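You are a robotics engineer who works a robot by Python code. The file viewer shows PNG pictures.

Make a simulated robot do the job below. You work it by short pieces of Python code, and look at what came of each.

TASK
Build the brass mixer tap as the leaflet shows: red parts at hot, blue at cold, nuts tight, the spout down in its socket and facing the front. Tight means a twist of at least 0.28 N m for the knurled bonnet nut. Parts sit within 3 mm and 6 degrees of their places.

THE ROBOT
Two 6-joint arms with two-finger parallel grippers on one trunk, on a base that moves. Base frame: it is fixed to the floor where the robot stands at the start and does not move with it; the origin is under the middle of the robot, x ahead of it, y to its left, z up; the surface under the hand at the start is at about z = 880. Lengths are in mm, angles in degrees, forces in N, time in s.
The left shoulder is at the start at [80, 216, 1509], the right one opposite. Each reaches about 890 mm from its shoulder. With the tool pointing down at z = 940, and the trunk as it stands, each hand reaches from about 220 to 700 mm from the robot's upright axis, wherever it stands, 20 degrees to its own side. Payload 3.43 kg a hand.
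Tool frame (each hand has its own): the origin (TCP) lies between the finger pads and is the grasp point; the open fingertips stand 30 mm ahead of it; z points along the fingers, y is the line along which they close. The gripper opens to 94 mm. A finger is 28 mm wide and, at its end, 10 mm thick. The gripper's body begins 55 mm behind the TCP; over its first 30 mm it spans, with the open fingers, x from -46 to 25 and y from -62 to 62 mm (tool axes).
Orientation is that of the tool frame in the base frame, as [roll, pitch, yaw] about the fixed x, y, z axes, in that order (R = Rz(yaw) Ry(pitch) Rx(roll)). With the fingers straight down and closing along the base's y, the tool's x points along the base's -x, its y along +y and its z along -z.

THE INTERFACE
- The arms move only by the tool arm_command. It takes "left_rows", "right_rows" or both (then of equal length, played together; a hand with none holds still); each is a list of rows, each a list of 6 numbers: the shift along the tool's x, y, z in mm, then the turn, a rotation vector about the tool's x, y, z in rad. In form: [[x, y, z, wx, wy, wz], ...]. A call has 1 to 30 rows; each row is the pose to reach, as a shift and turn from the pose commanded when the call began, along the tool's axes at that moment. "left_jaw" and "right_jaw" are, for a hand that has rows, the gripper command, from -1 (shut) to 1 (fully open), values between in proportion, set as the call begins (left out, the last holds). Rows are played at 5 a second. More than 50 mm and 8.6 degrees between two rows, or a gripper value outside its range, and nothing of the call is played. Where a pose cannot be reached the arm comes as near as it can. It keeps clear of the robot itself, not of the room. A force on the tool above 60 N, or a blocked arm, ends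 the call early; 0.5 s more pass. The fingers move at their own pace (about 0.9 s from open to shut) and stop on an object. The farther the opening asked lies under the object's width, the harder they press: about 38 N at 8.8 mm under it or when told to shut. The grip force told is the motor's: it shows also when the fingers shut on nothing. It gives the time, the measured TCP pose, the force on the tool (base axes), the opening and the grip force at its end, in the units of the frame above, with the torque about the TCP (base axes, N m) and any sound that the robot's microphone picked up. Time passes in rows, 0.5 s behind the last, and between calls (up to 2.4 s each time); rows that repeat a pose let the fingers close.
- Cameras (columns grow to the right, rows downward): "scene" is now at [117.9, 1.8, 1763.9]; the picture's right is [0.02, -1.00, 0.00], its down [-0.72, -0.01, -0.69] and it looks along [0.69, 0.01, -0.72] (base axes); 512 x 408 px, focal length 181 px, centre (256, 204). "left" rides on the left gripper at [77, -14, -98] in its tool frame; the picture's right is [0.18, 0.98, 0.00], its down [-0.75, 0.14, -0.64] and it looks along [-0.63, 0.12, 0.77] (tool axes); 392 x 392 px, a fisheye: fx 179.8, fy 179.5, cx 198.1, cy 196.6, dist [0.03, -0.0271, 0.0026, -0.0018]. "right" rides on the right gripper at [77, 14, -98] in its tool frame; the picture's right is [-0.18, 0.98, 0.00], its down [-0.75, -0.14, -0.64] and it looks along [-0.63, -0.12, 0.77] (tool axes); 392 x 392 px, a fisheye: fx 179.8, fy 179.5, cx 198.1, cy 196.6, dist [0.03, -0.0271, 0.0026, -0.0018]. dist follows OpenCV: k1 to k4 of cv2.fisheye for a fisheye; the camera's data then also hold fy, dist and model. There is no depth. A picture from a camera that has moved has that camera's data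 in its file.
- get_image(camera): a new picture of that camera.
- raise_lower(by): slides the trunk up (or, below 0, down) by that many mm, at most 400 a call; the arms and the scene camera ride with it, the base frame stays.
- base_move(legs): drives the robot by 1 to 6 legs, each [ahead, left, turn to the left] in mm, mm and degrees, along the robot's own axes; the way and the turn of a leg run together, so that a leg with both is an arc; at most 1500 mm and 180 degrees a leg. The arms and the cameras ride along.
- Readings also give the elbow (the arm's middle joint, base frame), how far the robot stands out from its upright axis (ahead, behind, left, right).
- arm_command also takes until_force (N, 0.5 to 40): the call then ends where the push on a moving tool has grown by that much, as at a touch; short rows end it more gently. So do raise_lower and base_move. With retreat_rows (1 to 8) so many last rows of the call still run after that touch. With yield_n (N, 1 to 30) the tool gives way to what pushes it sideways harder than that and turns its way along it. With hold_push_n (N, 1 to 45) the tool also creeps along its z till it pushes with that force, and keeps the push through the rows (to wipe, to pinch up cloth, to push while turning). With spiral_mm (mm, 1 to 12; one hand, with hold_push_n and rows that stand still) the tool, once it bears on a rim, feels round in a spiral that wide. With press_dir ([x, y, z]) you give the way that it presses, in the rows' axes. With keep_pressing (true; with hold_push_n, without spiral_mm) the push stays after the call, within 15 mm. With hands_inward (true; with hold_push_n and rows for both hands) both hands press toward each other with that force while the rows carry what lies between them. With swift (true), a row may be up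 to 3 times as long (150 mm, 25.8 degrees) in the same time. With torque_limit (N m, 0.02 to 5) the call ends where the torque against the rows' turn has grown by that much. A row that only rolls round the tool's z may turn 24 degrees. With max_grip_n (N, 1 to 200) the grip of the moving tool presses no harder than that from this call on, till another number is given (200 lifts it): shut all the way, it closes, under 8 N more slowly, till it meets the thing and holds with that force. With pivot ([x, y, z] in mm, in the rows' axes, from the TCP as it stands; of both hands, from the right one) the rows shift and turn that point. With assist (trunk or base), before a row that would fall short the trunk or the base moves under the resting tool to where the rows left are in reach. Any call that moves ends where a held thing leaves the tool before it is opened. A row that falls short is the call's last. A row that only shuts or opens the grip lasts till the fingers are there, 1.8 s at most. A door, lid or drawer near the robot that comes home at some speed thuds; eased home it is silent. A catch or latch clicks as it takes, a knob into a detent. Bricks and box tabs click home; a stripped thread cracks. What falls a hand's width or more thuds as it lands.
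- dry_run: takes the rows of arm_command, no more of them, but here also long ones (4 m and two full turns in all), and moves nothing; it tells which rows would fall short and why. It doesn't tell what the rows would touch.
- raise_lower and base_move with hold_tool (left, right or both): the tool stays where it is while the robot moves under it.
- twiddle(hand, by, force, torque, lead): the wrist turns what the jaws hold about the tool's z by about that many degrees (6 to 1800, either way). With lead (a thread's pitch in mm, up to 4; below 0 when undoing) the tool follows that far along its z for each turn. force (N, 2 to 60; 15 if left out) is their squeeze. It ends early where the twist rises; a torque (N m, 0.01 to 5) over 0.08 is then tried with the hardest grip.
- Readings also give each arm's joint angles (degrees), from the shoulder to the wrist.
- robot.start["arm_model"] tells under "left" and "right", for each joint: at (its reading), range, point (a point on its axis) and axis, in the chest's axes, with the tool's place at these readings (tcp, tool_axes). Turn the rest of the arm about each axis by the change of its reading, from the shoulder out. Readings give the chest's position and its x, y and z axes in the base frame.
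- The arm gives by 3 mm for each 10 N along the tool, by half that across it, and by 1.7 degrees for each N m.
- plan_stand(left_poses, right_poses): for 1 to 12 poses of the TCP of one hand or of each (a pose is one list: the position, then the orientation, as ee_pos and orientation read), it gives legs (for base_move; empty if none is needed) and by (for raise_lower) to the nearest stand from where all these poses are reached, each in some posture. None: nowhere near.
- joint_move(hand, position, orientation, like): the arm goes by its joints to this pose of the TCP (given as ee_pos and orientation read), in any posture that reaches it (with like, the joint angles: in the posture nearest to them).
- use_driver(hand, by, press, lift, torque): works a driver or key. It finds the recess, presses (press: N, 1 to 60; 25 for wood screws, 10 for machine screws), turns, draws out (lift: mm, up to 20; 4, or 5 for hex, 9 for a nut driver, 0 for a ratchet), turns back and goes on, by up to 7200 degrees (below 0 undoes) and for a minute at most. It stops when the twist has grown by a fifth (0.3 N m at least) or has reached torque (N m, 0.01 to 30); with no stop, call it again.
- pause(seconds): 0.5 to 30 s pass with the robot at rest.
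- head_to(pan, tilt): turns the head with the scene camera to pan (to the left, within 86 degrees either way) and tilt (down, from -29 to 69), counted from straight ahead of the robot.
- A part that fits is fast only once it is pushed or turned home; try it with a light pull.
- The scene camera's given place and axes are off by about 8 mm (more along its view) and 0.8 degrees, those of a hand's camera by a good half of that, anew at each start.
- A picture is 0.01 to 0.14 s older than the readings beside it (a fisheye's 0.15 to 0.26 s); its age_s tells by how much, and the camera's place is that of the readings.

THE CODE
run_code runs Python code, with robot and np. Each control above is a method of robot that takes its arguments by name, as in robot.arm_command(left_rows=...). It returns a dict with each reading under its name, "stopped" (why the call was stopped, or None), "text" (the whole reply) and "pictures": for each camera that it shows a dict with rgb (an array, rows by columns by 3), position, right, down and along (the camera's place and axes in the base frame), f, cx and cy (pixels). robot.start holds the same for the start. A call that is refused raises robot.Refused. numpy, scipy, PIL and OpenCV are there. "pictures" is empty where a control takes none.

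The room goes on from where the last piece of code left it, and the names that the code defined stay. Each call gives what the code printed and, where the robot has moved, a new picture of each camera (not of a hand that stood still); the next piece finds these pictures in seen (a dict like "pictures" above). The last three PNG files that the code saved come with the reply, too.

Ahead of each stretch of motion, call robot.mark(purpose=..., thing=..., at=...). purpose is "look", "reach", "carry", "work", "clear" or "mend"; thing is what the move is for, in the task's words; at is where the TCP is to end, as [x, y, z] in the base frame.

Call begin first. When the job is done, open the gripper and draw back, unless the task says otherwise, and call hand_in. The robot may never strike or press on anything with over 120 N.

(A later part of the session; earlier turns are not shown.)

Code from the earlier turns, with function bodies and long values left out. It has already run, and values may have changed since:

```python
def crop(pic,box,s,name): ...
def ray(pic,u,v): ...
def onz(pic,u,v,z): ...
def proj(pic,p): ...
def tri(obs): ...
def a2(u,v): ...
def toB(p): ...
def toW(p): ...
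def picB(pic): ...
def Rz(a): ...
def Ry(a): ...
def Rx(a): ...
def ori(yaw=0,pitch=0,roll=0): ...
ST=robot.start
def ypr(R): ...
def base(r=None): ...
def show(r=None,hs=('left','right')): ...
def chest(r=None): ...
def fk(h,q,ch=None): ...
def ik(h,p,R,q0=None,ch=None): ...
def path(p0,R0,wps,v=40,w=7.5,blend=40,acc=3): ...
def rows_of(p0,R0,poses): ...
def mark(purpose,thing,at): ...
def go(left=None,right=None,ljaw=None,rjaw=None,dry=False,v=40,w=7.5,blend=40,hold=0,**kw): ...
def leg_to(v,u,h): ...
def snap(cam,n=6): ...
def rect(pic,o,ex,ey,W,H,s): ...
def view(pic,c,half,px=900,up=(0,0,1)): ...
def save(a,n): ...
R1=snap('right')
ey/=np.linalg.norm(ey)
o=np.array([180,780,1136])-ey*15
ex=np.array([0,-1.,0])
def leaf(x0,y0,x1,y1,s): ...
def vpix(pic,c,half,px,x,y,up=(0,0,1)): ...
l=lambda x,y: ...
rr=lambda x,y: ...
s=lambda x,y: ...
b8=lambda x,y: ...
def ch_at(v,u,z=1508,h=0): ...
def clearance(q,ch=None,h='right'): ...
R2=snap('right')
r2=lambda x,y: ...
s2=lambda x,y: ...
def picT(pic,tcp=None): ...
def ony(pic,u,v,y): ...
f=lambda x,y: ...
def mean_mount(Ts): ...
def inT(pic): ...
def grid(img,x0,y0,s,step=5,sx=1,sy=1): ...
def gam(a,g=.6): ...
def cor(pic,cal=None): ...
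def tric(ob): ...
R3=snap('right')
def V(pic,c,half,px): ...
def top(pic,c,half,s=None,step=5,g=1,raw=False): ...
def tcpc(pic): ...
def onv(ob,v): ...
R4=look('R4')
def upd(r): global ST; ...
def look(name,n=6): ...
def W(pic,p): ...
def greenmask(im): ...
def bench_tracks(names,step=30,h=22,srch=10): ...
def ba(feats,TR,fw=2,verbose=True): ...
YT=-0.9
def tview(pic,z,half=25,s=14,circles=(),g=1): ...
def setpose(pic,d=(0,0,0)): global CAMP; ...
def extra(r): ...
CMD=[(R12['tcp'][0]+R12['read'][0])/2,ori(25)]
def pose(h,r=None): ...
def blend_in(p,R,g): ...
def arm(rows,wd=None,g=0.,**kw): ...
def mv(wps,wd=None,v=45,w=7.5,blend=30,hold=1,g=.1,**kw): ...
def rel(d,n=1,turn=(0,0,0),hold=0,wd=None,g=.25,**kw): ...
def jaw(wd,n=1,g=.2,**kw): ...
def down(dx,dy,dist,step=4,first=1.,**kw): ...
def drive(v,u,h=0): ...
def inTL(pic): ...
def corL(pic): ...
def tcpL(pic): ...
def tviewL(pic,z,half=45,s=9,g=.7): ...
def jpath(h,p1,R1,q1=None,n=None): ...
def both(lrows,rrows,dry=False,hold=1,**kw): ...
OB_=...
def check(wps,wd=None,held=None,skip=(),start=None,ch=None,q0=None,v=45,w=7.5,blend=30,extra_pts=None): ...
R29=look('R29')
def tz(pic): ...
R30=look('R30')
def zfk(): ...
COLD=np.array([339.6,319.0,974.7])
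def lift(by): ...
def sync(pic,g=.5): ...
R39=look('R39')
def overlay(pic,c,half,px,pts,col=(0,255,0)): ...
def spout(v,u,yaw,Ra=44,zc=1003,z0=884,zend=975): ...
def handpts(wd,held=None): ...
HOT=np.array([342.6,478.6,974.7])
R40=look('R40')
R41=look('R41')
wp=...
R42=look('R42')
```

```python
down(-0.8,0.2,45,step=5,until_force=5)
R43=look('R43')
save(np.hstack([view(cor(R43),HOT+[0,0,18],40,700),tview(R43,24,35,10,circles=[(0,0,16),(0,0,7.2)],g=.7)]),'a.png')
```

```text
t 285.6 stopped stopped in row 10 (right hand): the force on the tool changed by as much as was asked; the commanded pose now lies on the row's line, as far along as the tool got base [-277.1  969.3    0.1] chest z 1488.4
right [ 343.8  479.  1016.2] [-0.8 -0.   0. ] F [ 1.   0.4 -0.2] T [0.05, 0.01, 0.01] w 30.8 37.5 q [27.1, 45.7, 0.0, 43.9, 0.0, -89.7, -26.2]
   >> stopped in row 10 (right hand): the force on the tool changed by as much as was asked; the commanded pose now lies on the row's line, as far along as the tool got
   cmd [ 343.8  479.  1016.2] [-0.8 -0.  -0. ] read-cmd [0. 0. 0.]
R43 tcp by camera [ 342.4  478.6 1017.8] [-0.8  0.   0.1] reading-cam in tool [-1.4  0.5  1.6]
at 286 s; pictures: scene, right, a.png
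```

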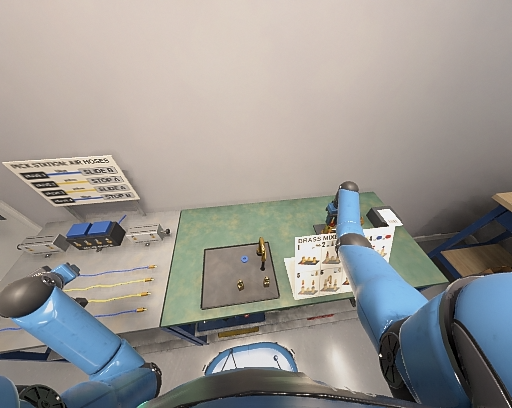

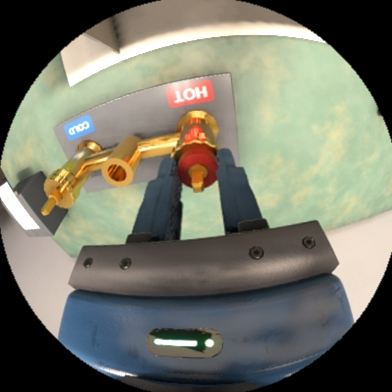

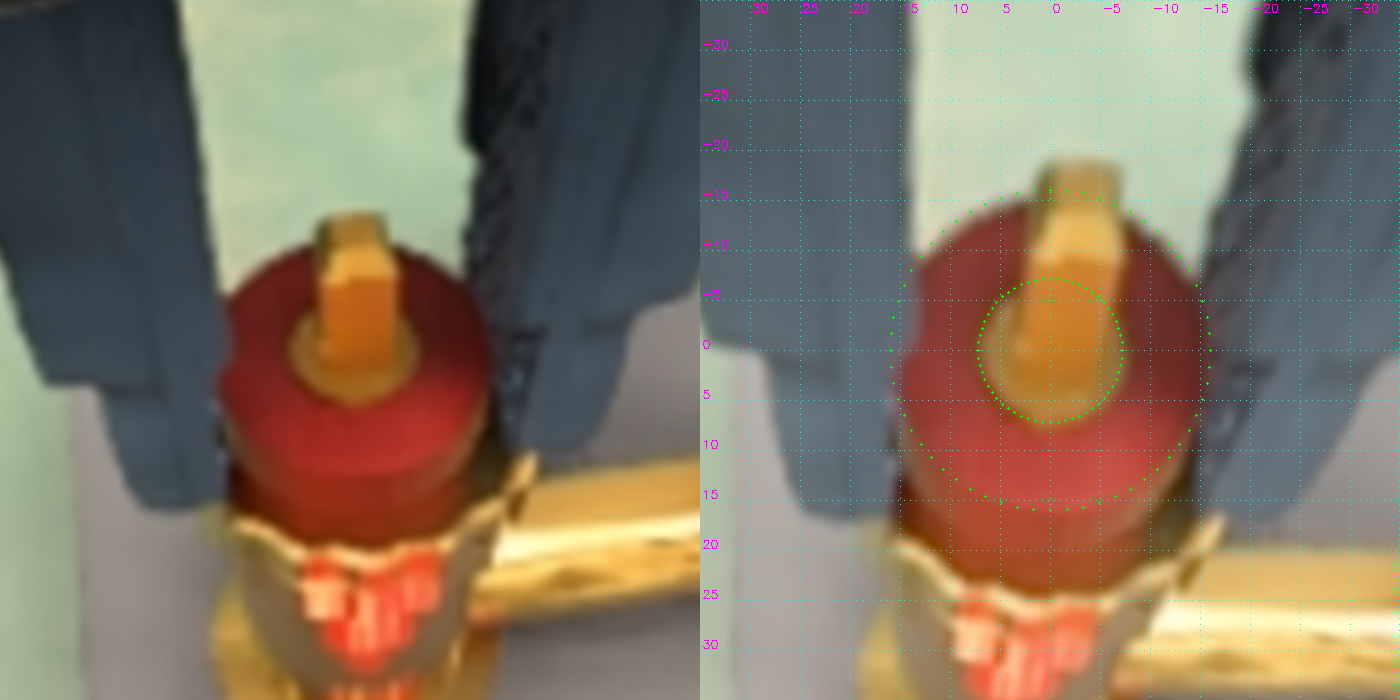

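```python
mark('clear','red ring',[343,479,1075])
jaw(46); sync(R43,.3)
OB_['hotring']=[342.6,478.6,16,994]
mark('reach','blue ring',[251.9,940.8,917])
wp=[([343,478.7,1078],ori(YT)),([352,700,1085],ori(0)),([350,925,1085],ori(0)),([252,945,1030],ori(0)),([251.9,940.8,940],ori(0))]
check(wp)
assert check(wp,skip=('hot','hotring'))
mv(wp,hold=2,g=.2)
R44=look('R44')
save(tview(R44,tz(R44)-894,30,12,circles=[(0,0,16),(0,0,7.2)]),'a.png')
```

```text
t 286.4 stopped None base [-277.1  969.4    0.1] chest z 1488.4
right [ 341.3  479.  1018. ] [-0.8 -0.  -0.1] F [-0.   0.1 -0.2] T [0.05, 0.02, 0.01] w 45.5 0.1 q [27.2, 45.6, 0.0, 44.2, -0.1, -89.8, -26.2]
   >> left_mean force: [0.11, -0.04, 0.05]
   >> right_mean force: [-0.18, -0.02, 0.39]
   cmd [ 342.9  478.9 1016.6] [-0.9 -0.  -0. ] read-cmd [-1.6  0.1  1.4]
rows 19 forearm clearance 38.3 ik err 0.0 wrist -111.0 elbow 47.0 roll -26.0 23.0 {'hot': 3, 'hotstem': 16, 'mid': 34, 'hL': 40, 'bluering': 17, 'spH': 31, 'sp0': 24, 'sp1': 24, 'sp2': 24, 'sp3': 24, 'sp4': 25, 'sp5': 24, 'sp6': 26, 'sp7': 32, 'sp8': 39, 'hotring': 8, 'easel': 36}
rows 19 forearm clearance 38.3 ik err 0.0 wrist -111.0 elbow 47.0 roll -26.0 23.0 {'hotstem': 16, 'mid': 34, 'hL': 40, 'bluering': 17, 'spH': 31, 'sp0': 24, 'sp1': 24, 'sp2': 24, 'sp3': 24, 'sp4': 25, 'sp5': 24, 'sp6': 26, 'sp7': 32, 'sp8': 39, 'easel': 36}
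t 290.7 stopped None base [-277.1  969.4    0.1] chest z 1488.4
right [249.1 941.1 939.3] [0.2 0.3 0.2] F [-0.1  0.5 -0.3] T [-0.03, -0.01, 0.02] w 45.5 0.0 q [-22.9, 20.5, 0.0, 73.2, 0.0, -93.4, 22.9]
   >> left_mean force: [-0.07, -0.57, -0.06]
   >> right_mean force: [0.15, -0.15, -0.1]
   cmd [251.3 940.9 939.8] [0.  0.1 0. ] read-cmd [-2.2  0.2 -0.5]
R44 tcp by camera [249.3 942.4 940.5] [0.2 0.3 0. ] reading-cam in tool [ 0.2 -1.3  1.2]
at 291 s; pictures: scene, right, a.png
```

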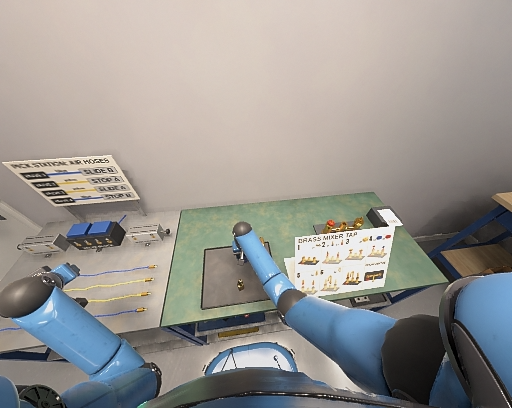

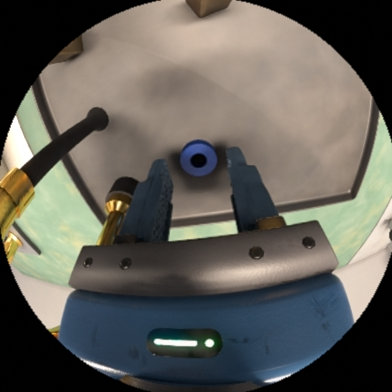

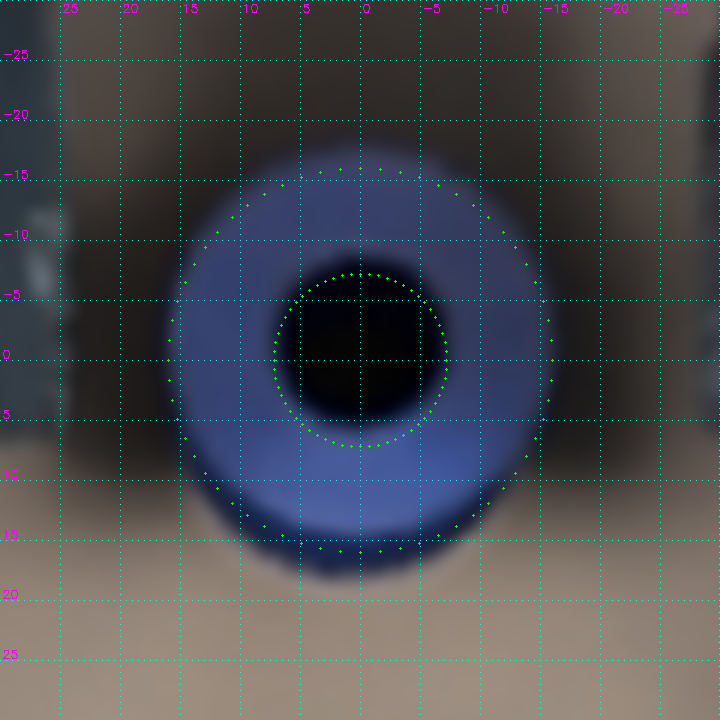

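```python
mv([([CMD[0][0]+.6,CMD[0][1]+.3,917],ori(0))],v=18,hold=0,g=.2)
jaw(0)
assert 28<ST['right_grip_width']<33
R45=look('R45'); ZR=tz(R45)-894; print(ZR); sync(R45,.4); del OB_['bluering']
mark('carry','blue ring to the cold stem',[339.6,319,1018])
wp=[([254,943,1010],ori(0)),([352,925,1085],ori(0)),([350,700,1088],ori(YT)),([343,510,1088],ori(YT))]
assert check(wp,held=(16,34))
# the hand's way during the side step
assert check([([343,345,1088],ori(YT))],held=(16,34),start=(np.array([343,510,1088.]),ori(YT)),ch=ch_at(-273,806,1488))
mv(wp,hold=0)
drive(-276.5,806,0)
wp=[([COLD[0],COLD[1],1056],ori(YT))]
assert check(wp,held=(16,34),skip=('coldstem',))
mv(wp,v=20,hold=3,g=.4)
R46=look('R46')
save(np.hstack([tview(R46,tz(R46)-984,35,10,circles=[(0,0,22),(0,0,7.3)]),tview(R46,ZR,35,10,circles=[(0,0,16),(0,0,7.2)],g=.7)]),'a.png')
```

```text
t 291.8 stopped None base [-277.1  969.4    0.1] chest z 1488.4
right [252.2 940.7 916.4] [0.3 0.2 0.1] F [-0.5  0.8  0.2] T [0.02, 0.02, -0.01] w 45.5 0.0 q [-22.7, 21.3, 0.0, 67.9, 0.0, -89.0, 22.7]
   cmd [252.  941.1 916.9] [0.1 0.  0. ] read-cmd [ 0.3 -0.4 -0.5]
t 292.5 stopped None base [-277.1  969.4    0.1] chest z 1488.4
right [251.9 941.1 916.4] [ 0.2 -0.1  0.2] F [ 0.2 -0.2  0.4] T [-0.01, -0.01, -0.04] w 30.2 37.6 q [-22.7, 21.5, 0.0, 67.6, 0.1, -89.1, 22.7]
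   >> left_mean force: [-0.17, -0.01, 0.36]
   >> right_mean force: [0.17, -0.05, 0.51]
   cmd [252.  941.1 916.8] [0.1 0.  0.1] read-cmd [-0.  -0.  -0.4]
R45 tcp by camera [251.1 941.3 918.6] [ 0.1 -0.   0.1] reading-cam in tool [-0.8 -0.3  2.2]
23.261587828610573
rows 17 forearm clearance 39.1 ik err 0.0 wrist -111.0 elbow 62.0 roll -23.0 23.0 {'hotstem': 40, 'hL': 19, 'spH': 34, 'sp0': 23, 'sp1': 23, 'sp2': 24, 'sp3': 23, 'sp4': 24, 'sp5': 24, 'sp6': 26, 'sp7': 32, 'sp8': 39, 'easel': 36}
rows 6 forearm clearance 40.7 ik err 0.0 wrist -112.0 elbow 62.0 roll -24.0 -9.0 {'hotstem': 39, 'coldstem': 39, 'easel': 36}
t 296.3 stopped None base [-277.1  969.4    0.1] chest z 1488.4
right [ 342.6  510.2 1092.1] [-0.7  0.2 -0. ] F [-0.1  0.1  0.4] T [-0.04, 0.01, -0.03] w 30.2 37.7 q [24.6, 42.8, 0.0, 62.6, -0.1, -105.2, -23.7]
   cmd [ 343.   510.  1088.4] [-0.9  0.   0. ] read-cmd [-0.4  0.2  3.7]
   read-cmd [-1.1 -0.5  1.8]
t 298.4 stopped None base [-273.2  809.8    0.3] chest z 1488.9
right [ 341.6  348.4 1090. ] [-0.9  0.1 -0. ] F [-0.3 -0.9  0. ] T [0.01, -0.01, -0.03] w 30.2 37.8 q [24.6, 42.7, 0.0, 62.7, -0.1, -105.2, -23.6]
rows 3 forearm clearance 54.9 ik err 0.0 wrist -103.0 elbow 53.0 roll -26.0 -24.0 {'cold': 37, 'easel': 32}
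t 300.0 stopped None base [-273.2  810.1    0.3] chest z 1489.1
right [ 340.   320.7 1055.3] [-0.9  0.1 -0.2] F [ 0.2 -0.3  0.1] T [0.01, 0.01, 0.01] w 30.2 37.9 q [27.2, 44.5, 0.0, 53.1, -0.1, -97.5, -26.2]
   >> left_mean force: [-0.03, 0.65, 0.06]
   >> right_mean force: [0.13, -0.1, 0.04]
   cmd [ 339.7  319.7 1055.7] [-0.9  0.  -0.1] read-cmd [ 0.2  1.  -0.4]
R46 tcp by camera [ 338.6  320.4 1056.8] [-1.   0.2 -0.2] reading-cam in tool [-1.3  0.3  1.5]
at 300 s; pictures: scene, right, left, a.png
```

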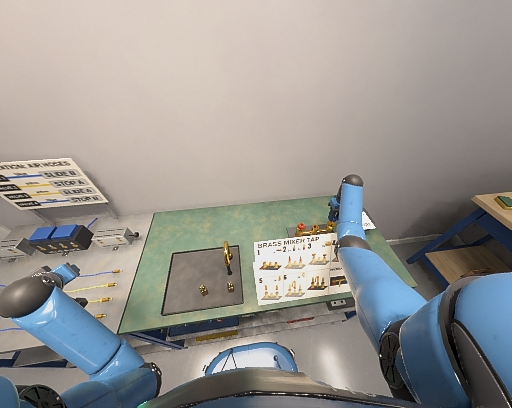

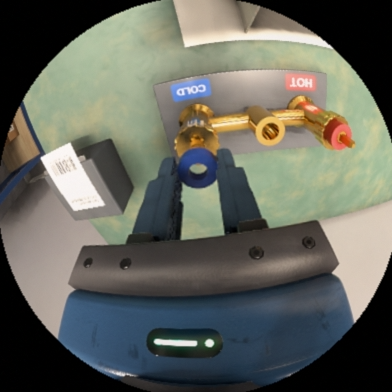

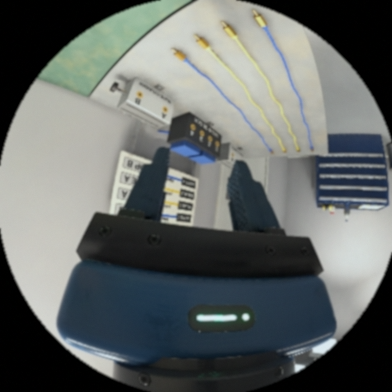

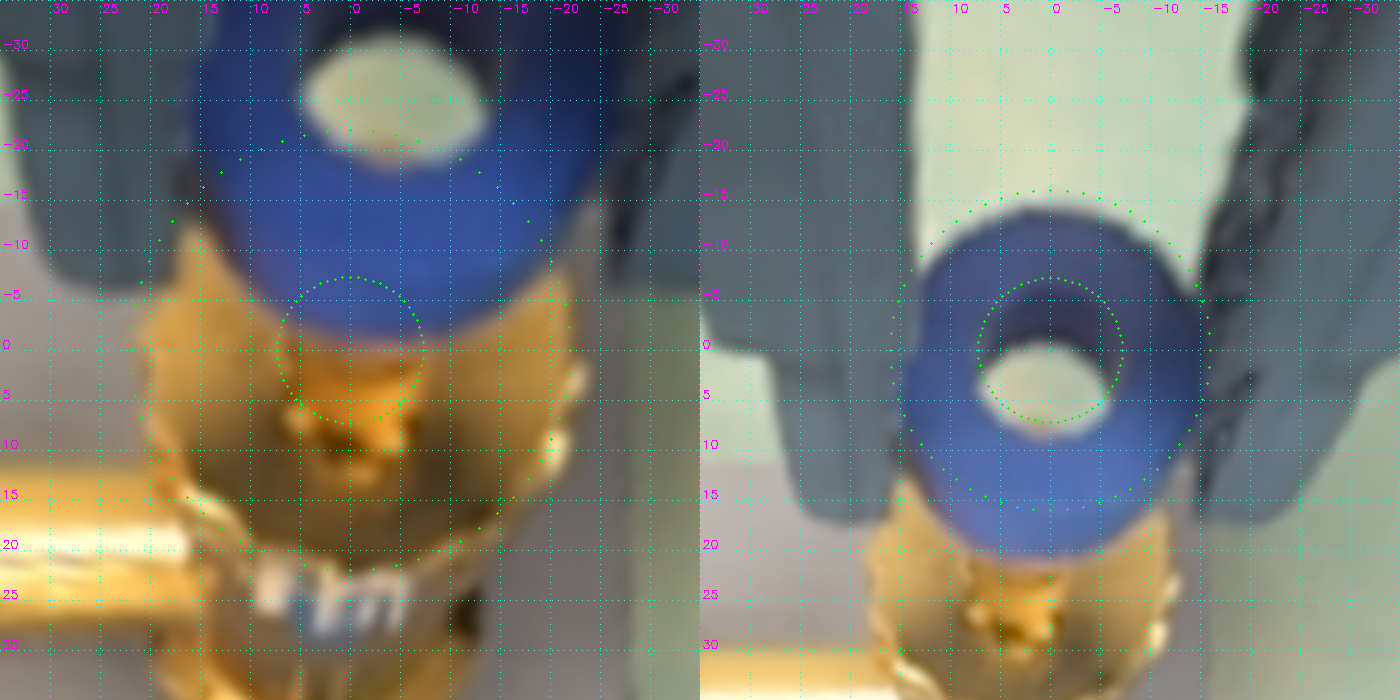

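```python
down(0,-0.6,45,step=5,until_force=5)
R47=look('R47')
save(np.hstack([view(cor(R47),COLD+[0,0,18],40,700),tview(R47,24,35,10,circles=[(0,0,16),(0,0,7.2)],g=.7)]),'a.png')
def handle(v,u,yaw,a=12,z0=884,z1=929,zt=975):
    pts=[[sx*a,sy*a,z] for sx in(-1,1) for sy in(-1,1) for z in np.linspace(z0,z1,6)]+[[0,0,zt],[0,0,zt-15]]
    return np.array(pts,float)@Rz(yaw).T+[v,u,0]
ims=[overlay(p,[120,971,925],55,600,handle(120,971,20)) for p in(R2,R3,R4,R29,R30,R44)]
save(np.vstack([np.hstack(ims[:3]),np.hstack(ims[3:])]),'b.png')
ims=[overlay(p,[114,856,925],60,600,handle(114,856,0)) for p in(R1,R3,R4)]
save(np.hstack(ims),'c.png')
```

```text
t 302.7 stopped stopped in row 10 (right hand): the force on the tool changed by as much as was asked; the commanded pose now lies on the row's line, as far along as the tool got base [-273.2  810.1    0.3] chest z 1489.1
right [ 340.4  319.8 1018.3] [-0.9  0.1 -0.1] F [ 1.4 -0.5  2. ] T [-0.01, -0.01, -0.01] w 30.2 38.0 q [27.3, 44.9, 0.0, 45.6, -0.1, -90.3, -26.3]
   >> stopped in row 10 (right hand): the force on the tool changed by as much as was asked; the commanded pose now lies on the row's line, as far along as the tool got
   cmd [ 340.4  319.8 1018.3] [-0.9  0.1 -0.1] read-cmd [0. 0. 0.]
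R47 tcp by camera [ 338.   320.  1018.3] [-1.1  0.1 -0.1] reading-cam in tool [-2.4 -0.2 -0. ]
at 303 s; pictures: scene, right, a.png, b.png, c.png
```

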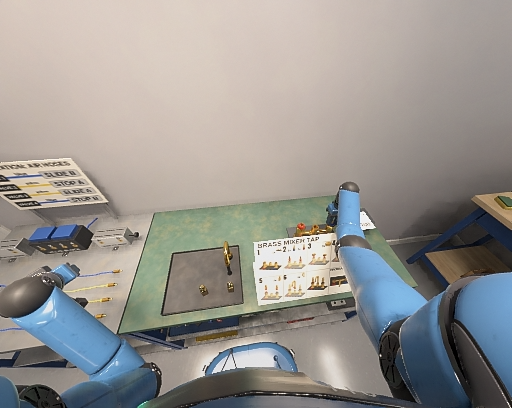

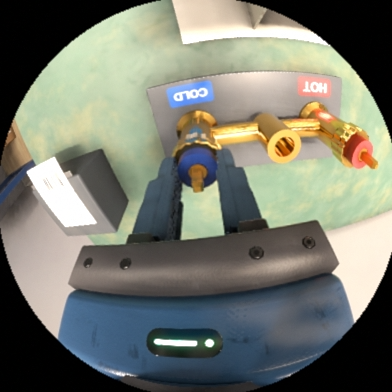

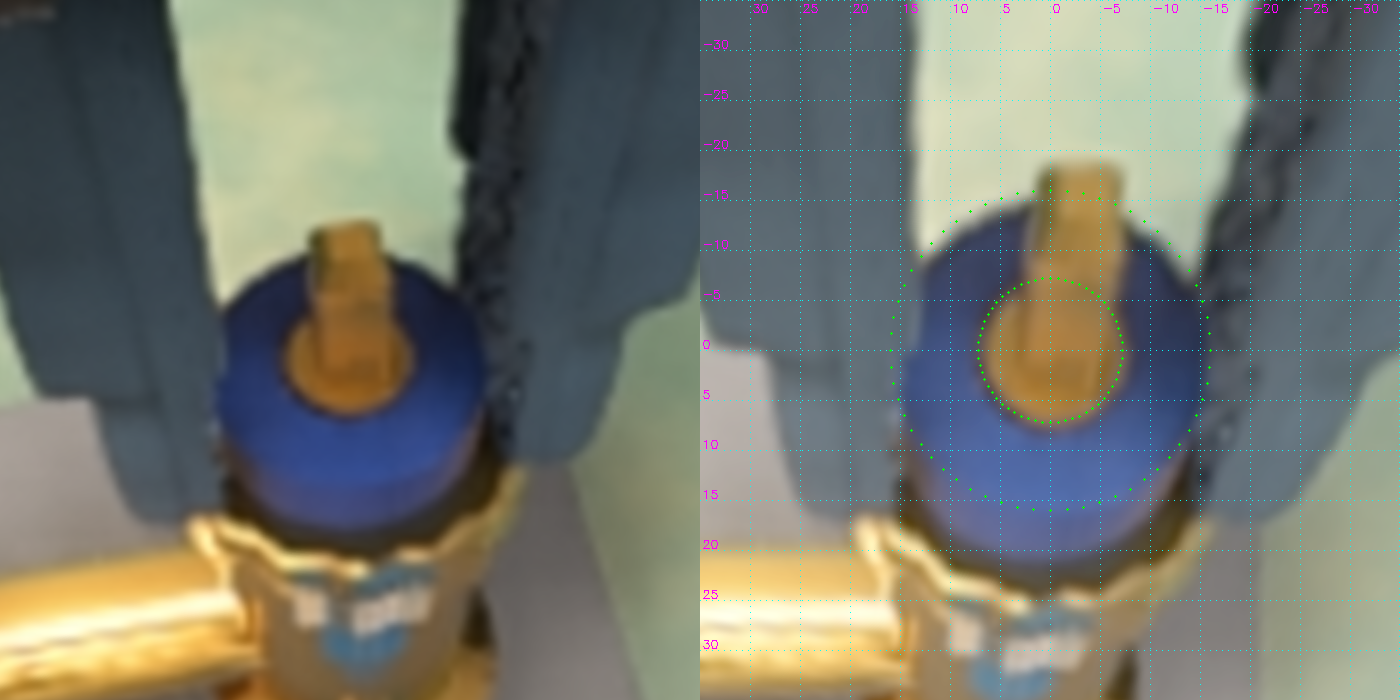

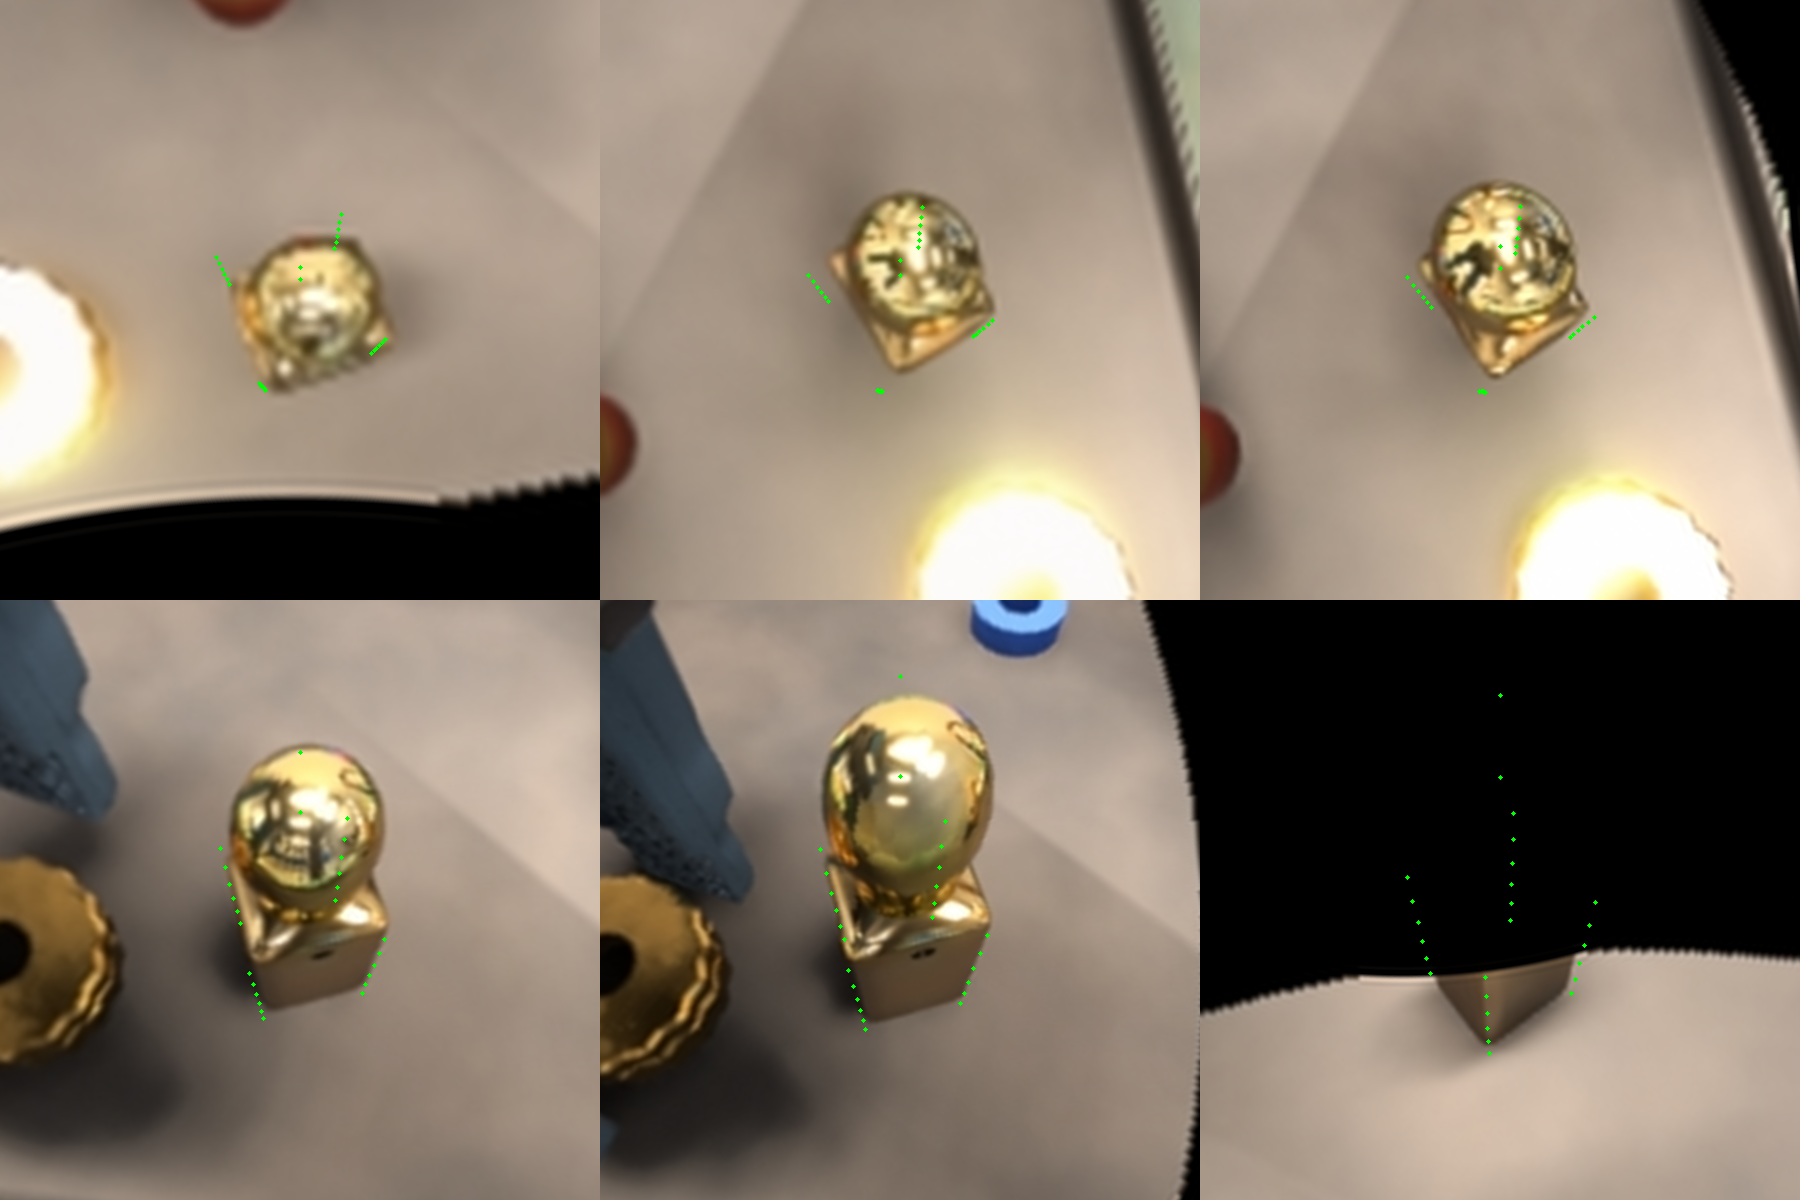

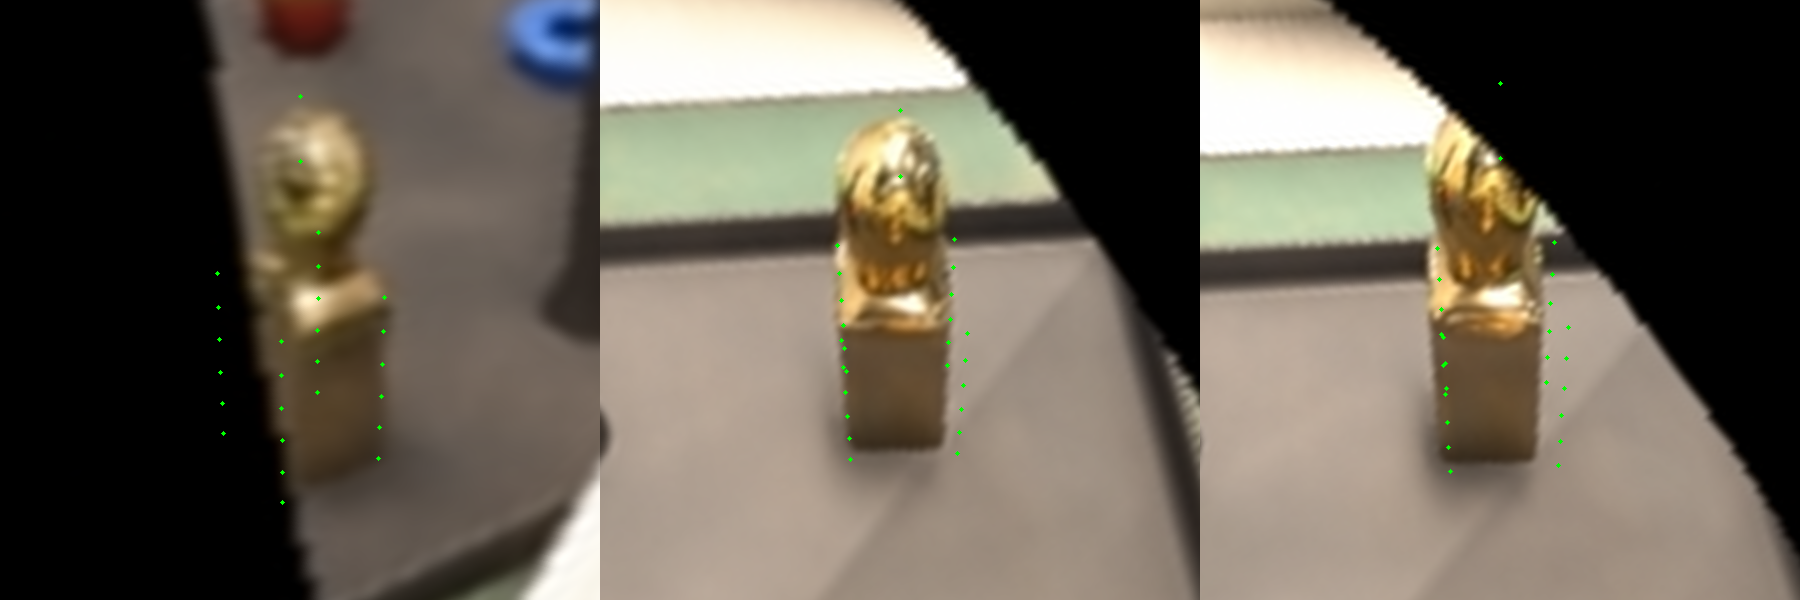

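```python
mark('clear','blue ring',[340,319,1078])
jaw(46); sync(R47,.3)
OB_['coldring']=[339.6,319,16,994]; OB_['hR']=[115.5,854,15.5,971]; OB_['hL']=[119,969.5,15.5,971]
mark('reach','first handle',[115.5,854,935])
wp=[([340,319.5,1080],ori(YT)),([352,650,1088],ori(0)),([352,935,1088],ori(0)),([135,935,1050],ori(-3,8)),([115.5,854,1016],ori(-4))]
check(wp); check([([115.5,854,935],ori(-4))],wd=40,start=(np.array([115.5,854,1016.]),ori(-4))); go(right=wp,dry=True,v=45,blend=50)
assert check(wp,skip=('cold','coldring'),blend=50)
mv(wp,blend=50,hold=2,g=.2)
R48=look('R48')
save(np.hstack([tview(R48,tz(R48)-884,35,10,g=.7),overlay(R48,[115.5,854,925],55,700,handle(115.5,854,-4,11,zt=969))]),'a.png')
```

```text
t 303.4 stopped None base [-273.2  810.1    0.3] chest z 1489.1
right [ 340.6  319.8 1017.8] [-0.9  0.1 -0.1] F [-0.6 -0.2 -0.9] T [0.01, 0.04, -0.01] w 46.3 0.0 q [27.3, 45.0, 0.0, 45.4, -0.1, -90.2, -26.3]
   >> left_mean force: [0.24, -0.06, 0.05]
   >> right_mean force: [0.25, -0.12, 0.37]
   cmd [ 339.9  319.2 1018.2] [-0.9  0.1 -0.1] read-cmd [ 0.7  0.6 -0.4]
rows 25 forearm clearance 39.1 ik err 0.0 wrist -112.0 elbow 43.0 roll -26.0 48.0 {'hotstem': 38, 'mid': 33, 'cold': 5, 'hR': 17, 'hL': 38, 'coldstem': 16, 'sp0': 28, 'sp1': 28, 'sp2': 28, 'sp3': 27, 'sp4': 27, 'sp5': 27, 'sp6': 27, 'sp7': 27, 'sp8': 19, 'coldring': 8, 'easel': 32}
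rows 4 forearm clearance 74.2 ik err 0.0 wrist -109.0 elbow 90.0 roll 44.0 44.0 {'hR': 6, 'sp6': 41, 'sp7': 30, 'sp8': 20, 'easel': 40}
25 every row is in reach
rows 25 forearm clearance 39.1 ik err 0.0 wrist -112.0 elbow 45.0 roll -26.0 48.0 {'hotstem': 38, 'mid': 33, 'hR': 17, 'hL': 39, 'coldstem': 16, 'sp0': 28, 'sp1': 28, 'sp2': 28, 'sp3': 27, 'sp4': 27, 'sp5': 27, 'sp6': 27, 'sp7': 27, 'sp8': 19, 'easel': 32}
t 308.9 stopped None base [-273.2  810.1    0.3] chest z 1489.1
right [ 113.8  854.3 1016.6] [-3.9 -0.   0.2] F [-0.4  0.3  0. ] T [0.01, -0.01, 0.02] w 46.3 0.1 q [-40.1, 9.1, 0.0, 103.0, 0.0, -112.0, 44.2]
   >> left_mean force: [-0.42, -0.12, 0.05]
   >> right_mean force: [-0.05, -0.23, 0.05]
   cmd [ 115.1  854.1 1016.1] [-4. -0.  0.] read-cmd [-1.4  0.2  0.5]
R48 tcp by camera [ 113.4  854.7 1017. ] [-4.   0.1  0.2] reading-cam in tool [-0.4 -0.4  0.4]
at 309 s; pictures: scene, right, a.png
```

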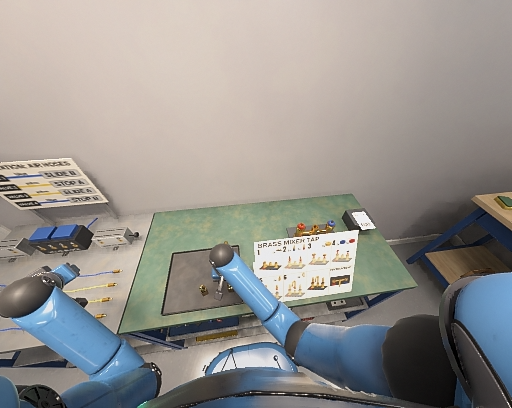

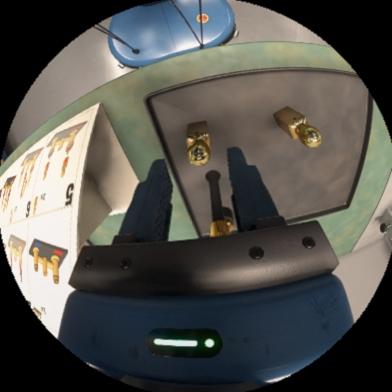

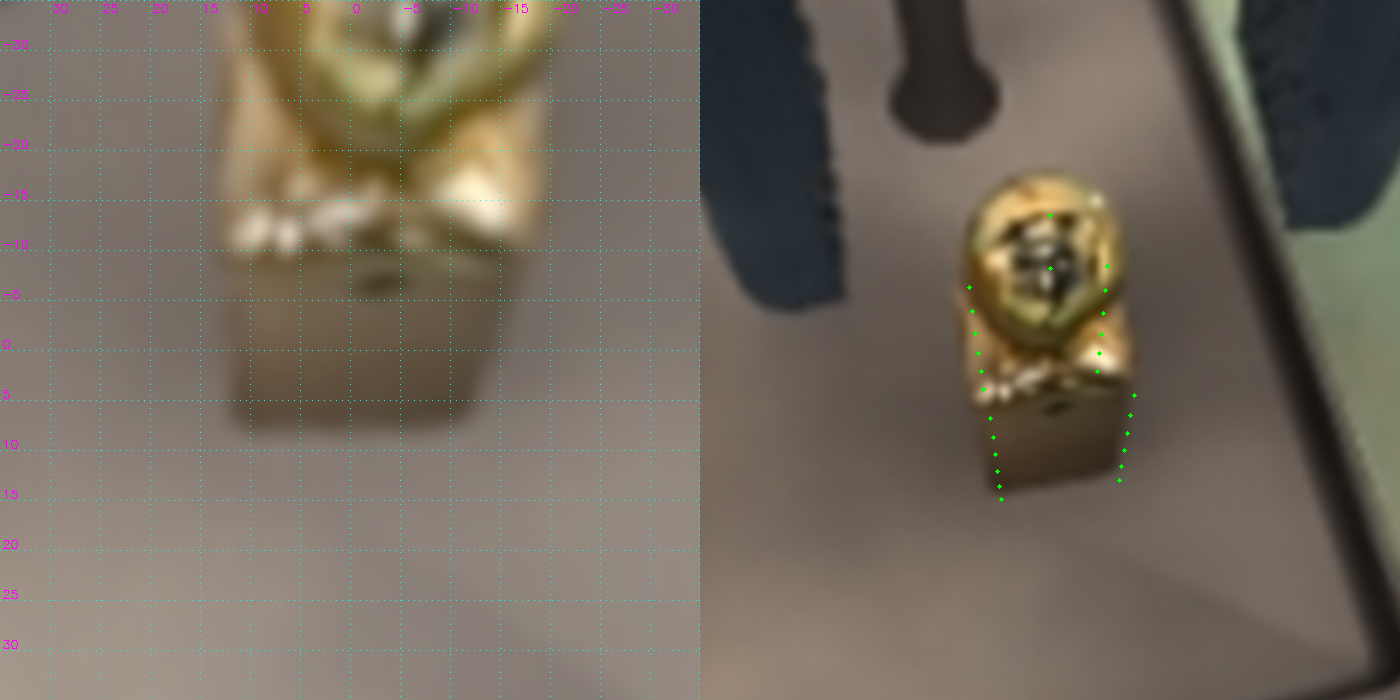

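```python
sync(R48,.3)
t=CMD[0]+CMD[1]@[-2.6,0.4,0]
mv([([t[0],t[1],935],CMD[1])],wd=38,v=30,hold=2,g=.2)
R49=look('R49')
save(np.hstack([tview(R49,tz(R49)-884,25,14,g=.6),view(cor(R49),[117,854,930],50,700)]),'a.png')
save(np.hstack([rect(cor(p),o+ex*20+ey*140,ex,ey,220,180,4) for p in(R48,R49)]),'b.png')
save(overlay(R48,[119,969.5,925],55,700,handle(119,969.5,21,12,zt=969)),'c.png')
```

```text
t 310.6 stopped None base [-273.2  810.1    0.3] chest z 1489.1
right [116.9 853.9 935. ] [-3.9 -0.   0.1] F [ 0.  -0.3  0.4] T [0.04, 0.0, -0.01] w 38.1 0.1 q [-39.7, 7.6, 0.0, 90.1, -0.1, -97.6, 43.7]
   >> left_mean force: [-0.46, 0.24, 0.03]
   >> right_mean force: [-0.15, -0.11, 0.01]
   cmd [117.2 854.3 935. ] [-4.  -0.   0.1] read-cmd [-0.3 -0.5  0. ]
R49 tcp by camera [116.3 852.8 934.8] [-4.   0.1  0.2] reading-cam in tool [-0.5  1.1 -0.2]
at 311 s; pictures: scene, right, a.png, b.png, c.png
```

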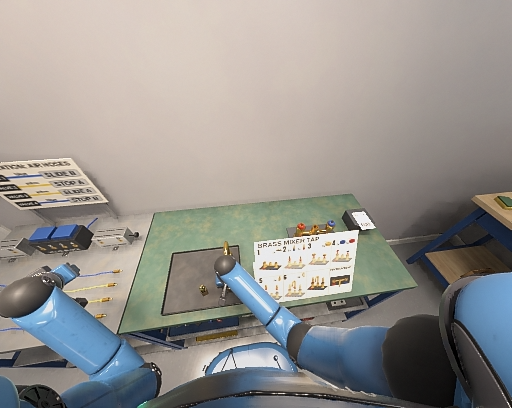

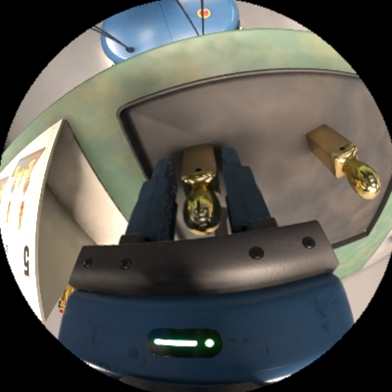

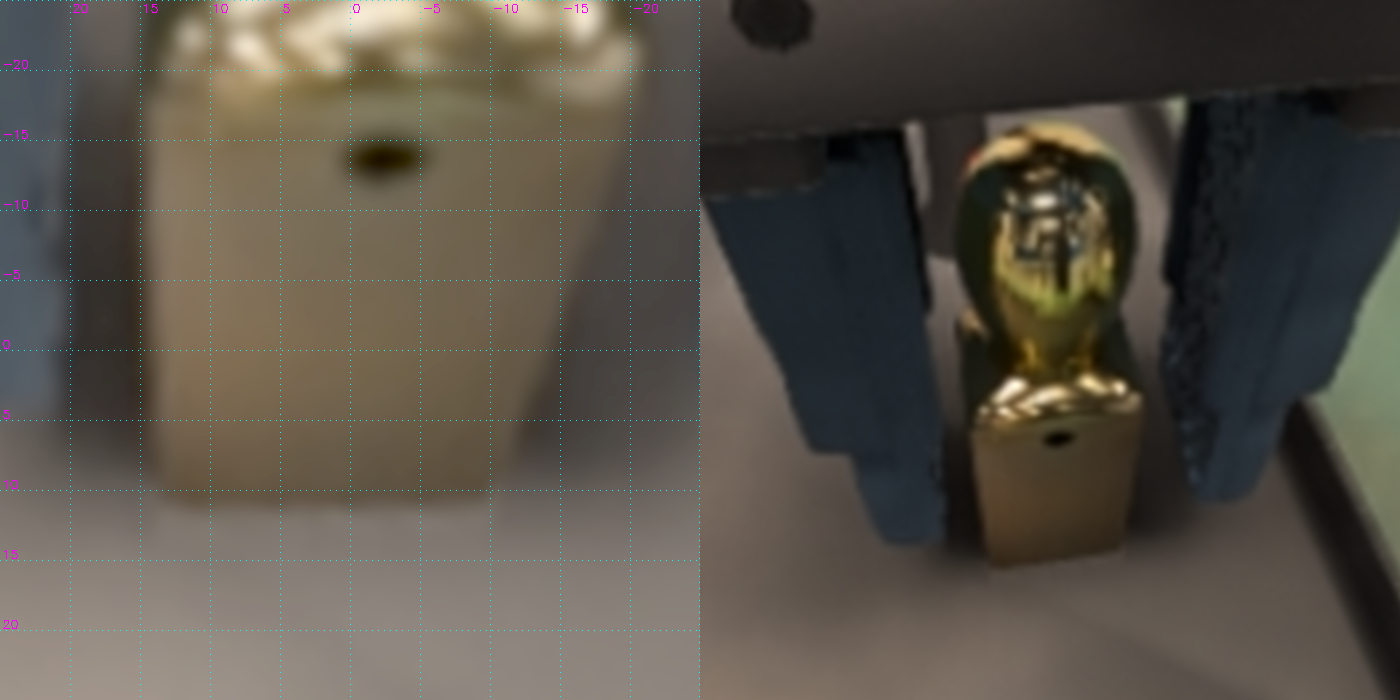

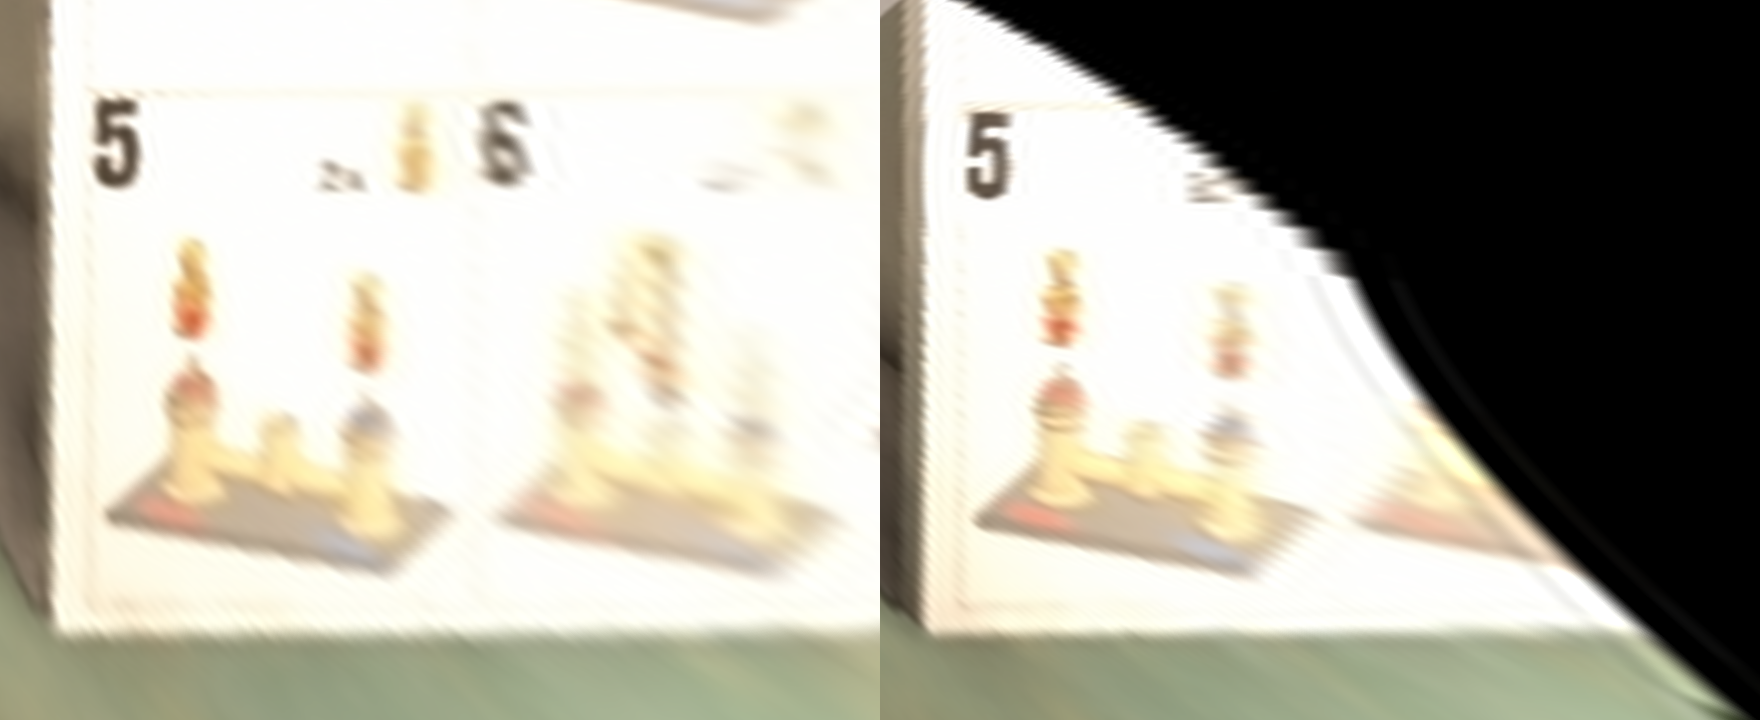

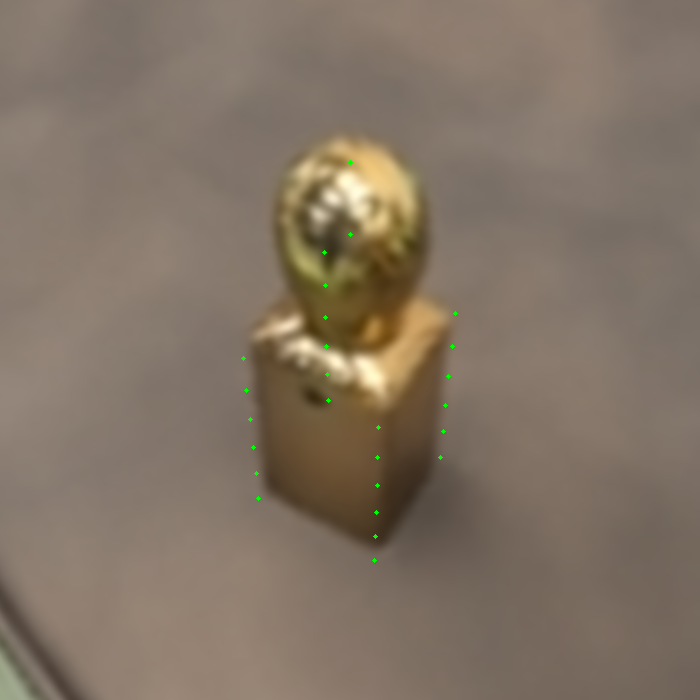

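```python
rel([-0.2,1.2,0],wd=0,hold=3)
assert 19<ST['right_grip_width']<25
R50=look('R50'); del OB_['hR']
mark('carry','first handle to the cold stem',[339.6,319,1045])
wp=[([115,856,1000],ori(-4)),([125,925,1060],ori(-3,8)),([352,935,1100],ori(0,3)),([355,650,1105],ori(YT,3)),([COLD[0],COLD[1]+30,1098],ori(YT)),([COLD[0],COLD[1],1073],ori(YT))]
check(wp,held=(16,52),blend=45); go(right=wp,dry=True,v=45,blend=45)
assert check(wp,held=(16,52),skip=('coldstem',),blend=45)
mv(wp,blend=45,hold=3)
R51=look('R51')
save(np.hstack([tview(R51,tz(R51)-984,35,10,circles=[(0,0,22),(0,0,16)]),tview(R51,51,25,14,g=.7)]),'a.png')
```

```text
t 311.5 stopped None base [-273.2  810.1    0.3] chest z 1489.1
right [117.  853.8 934.1] [-4.   0.1 -0.1] F [ 0.6 -0.5 -0.7] T [-0.07, -0.02, 0.01] w 28.5 37.6 q [-39.8, 7.7, 0.0, 89.9, -0.2, -97.6, 43.9]
   >> left_mean force: [-0.31, -0.08, 0.27]
   >> right_mean force: [-0.31, -0.46, -0.14]
   cmd [117.4 855.1 934.8] [-4.  0.  0.] read-cmd [-0.4 -1.3 -0.7]
Traceback (most recent call last):
  File "code75", line 3, in <module>
    assert 19<ST['right_grip_width']<25
           ^^^^^^^^^^^^^^^^^^^^^^^^^^^^
AssertionError
at 312 s; pictures: scene, right
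```

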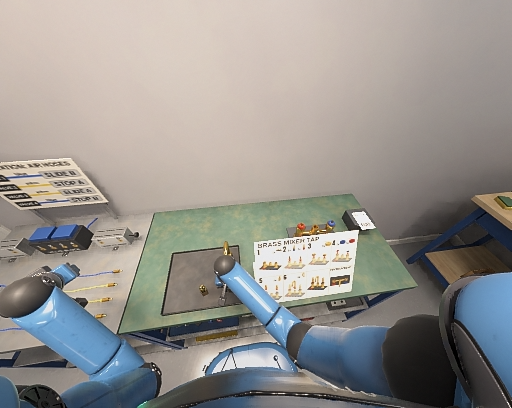

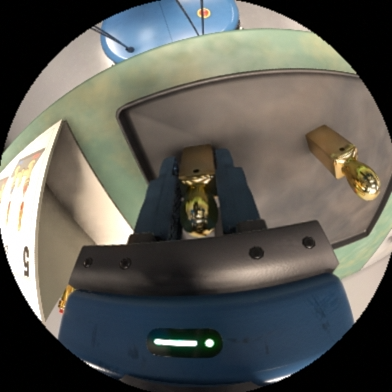

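```python
R50=look('R50',10)
save(np.hstack([gam(view(cor(R49),[117,854,930],45,800),.6),gam(view(cor(R50),[117,854,930],45,800),.6)]),'a.png')
save(np.hstack([tview(R50,51,25,14,g=.6),tview(R50,30,25,14,g=.6)]),'b.png')
```

```text
R50 tcp by camera [116.3 854.4 934.3] [-4.   0.2 -0.1] reading-cam in tool [-0.7 -0.5  0.2]
at 312 s; pictures: a.png, b.png
```

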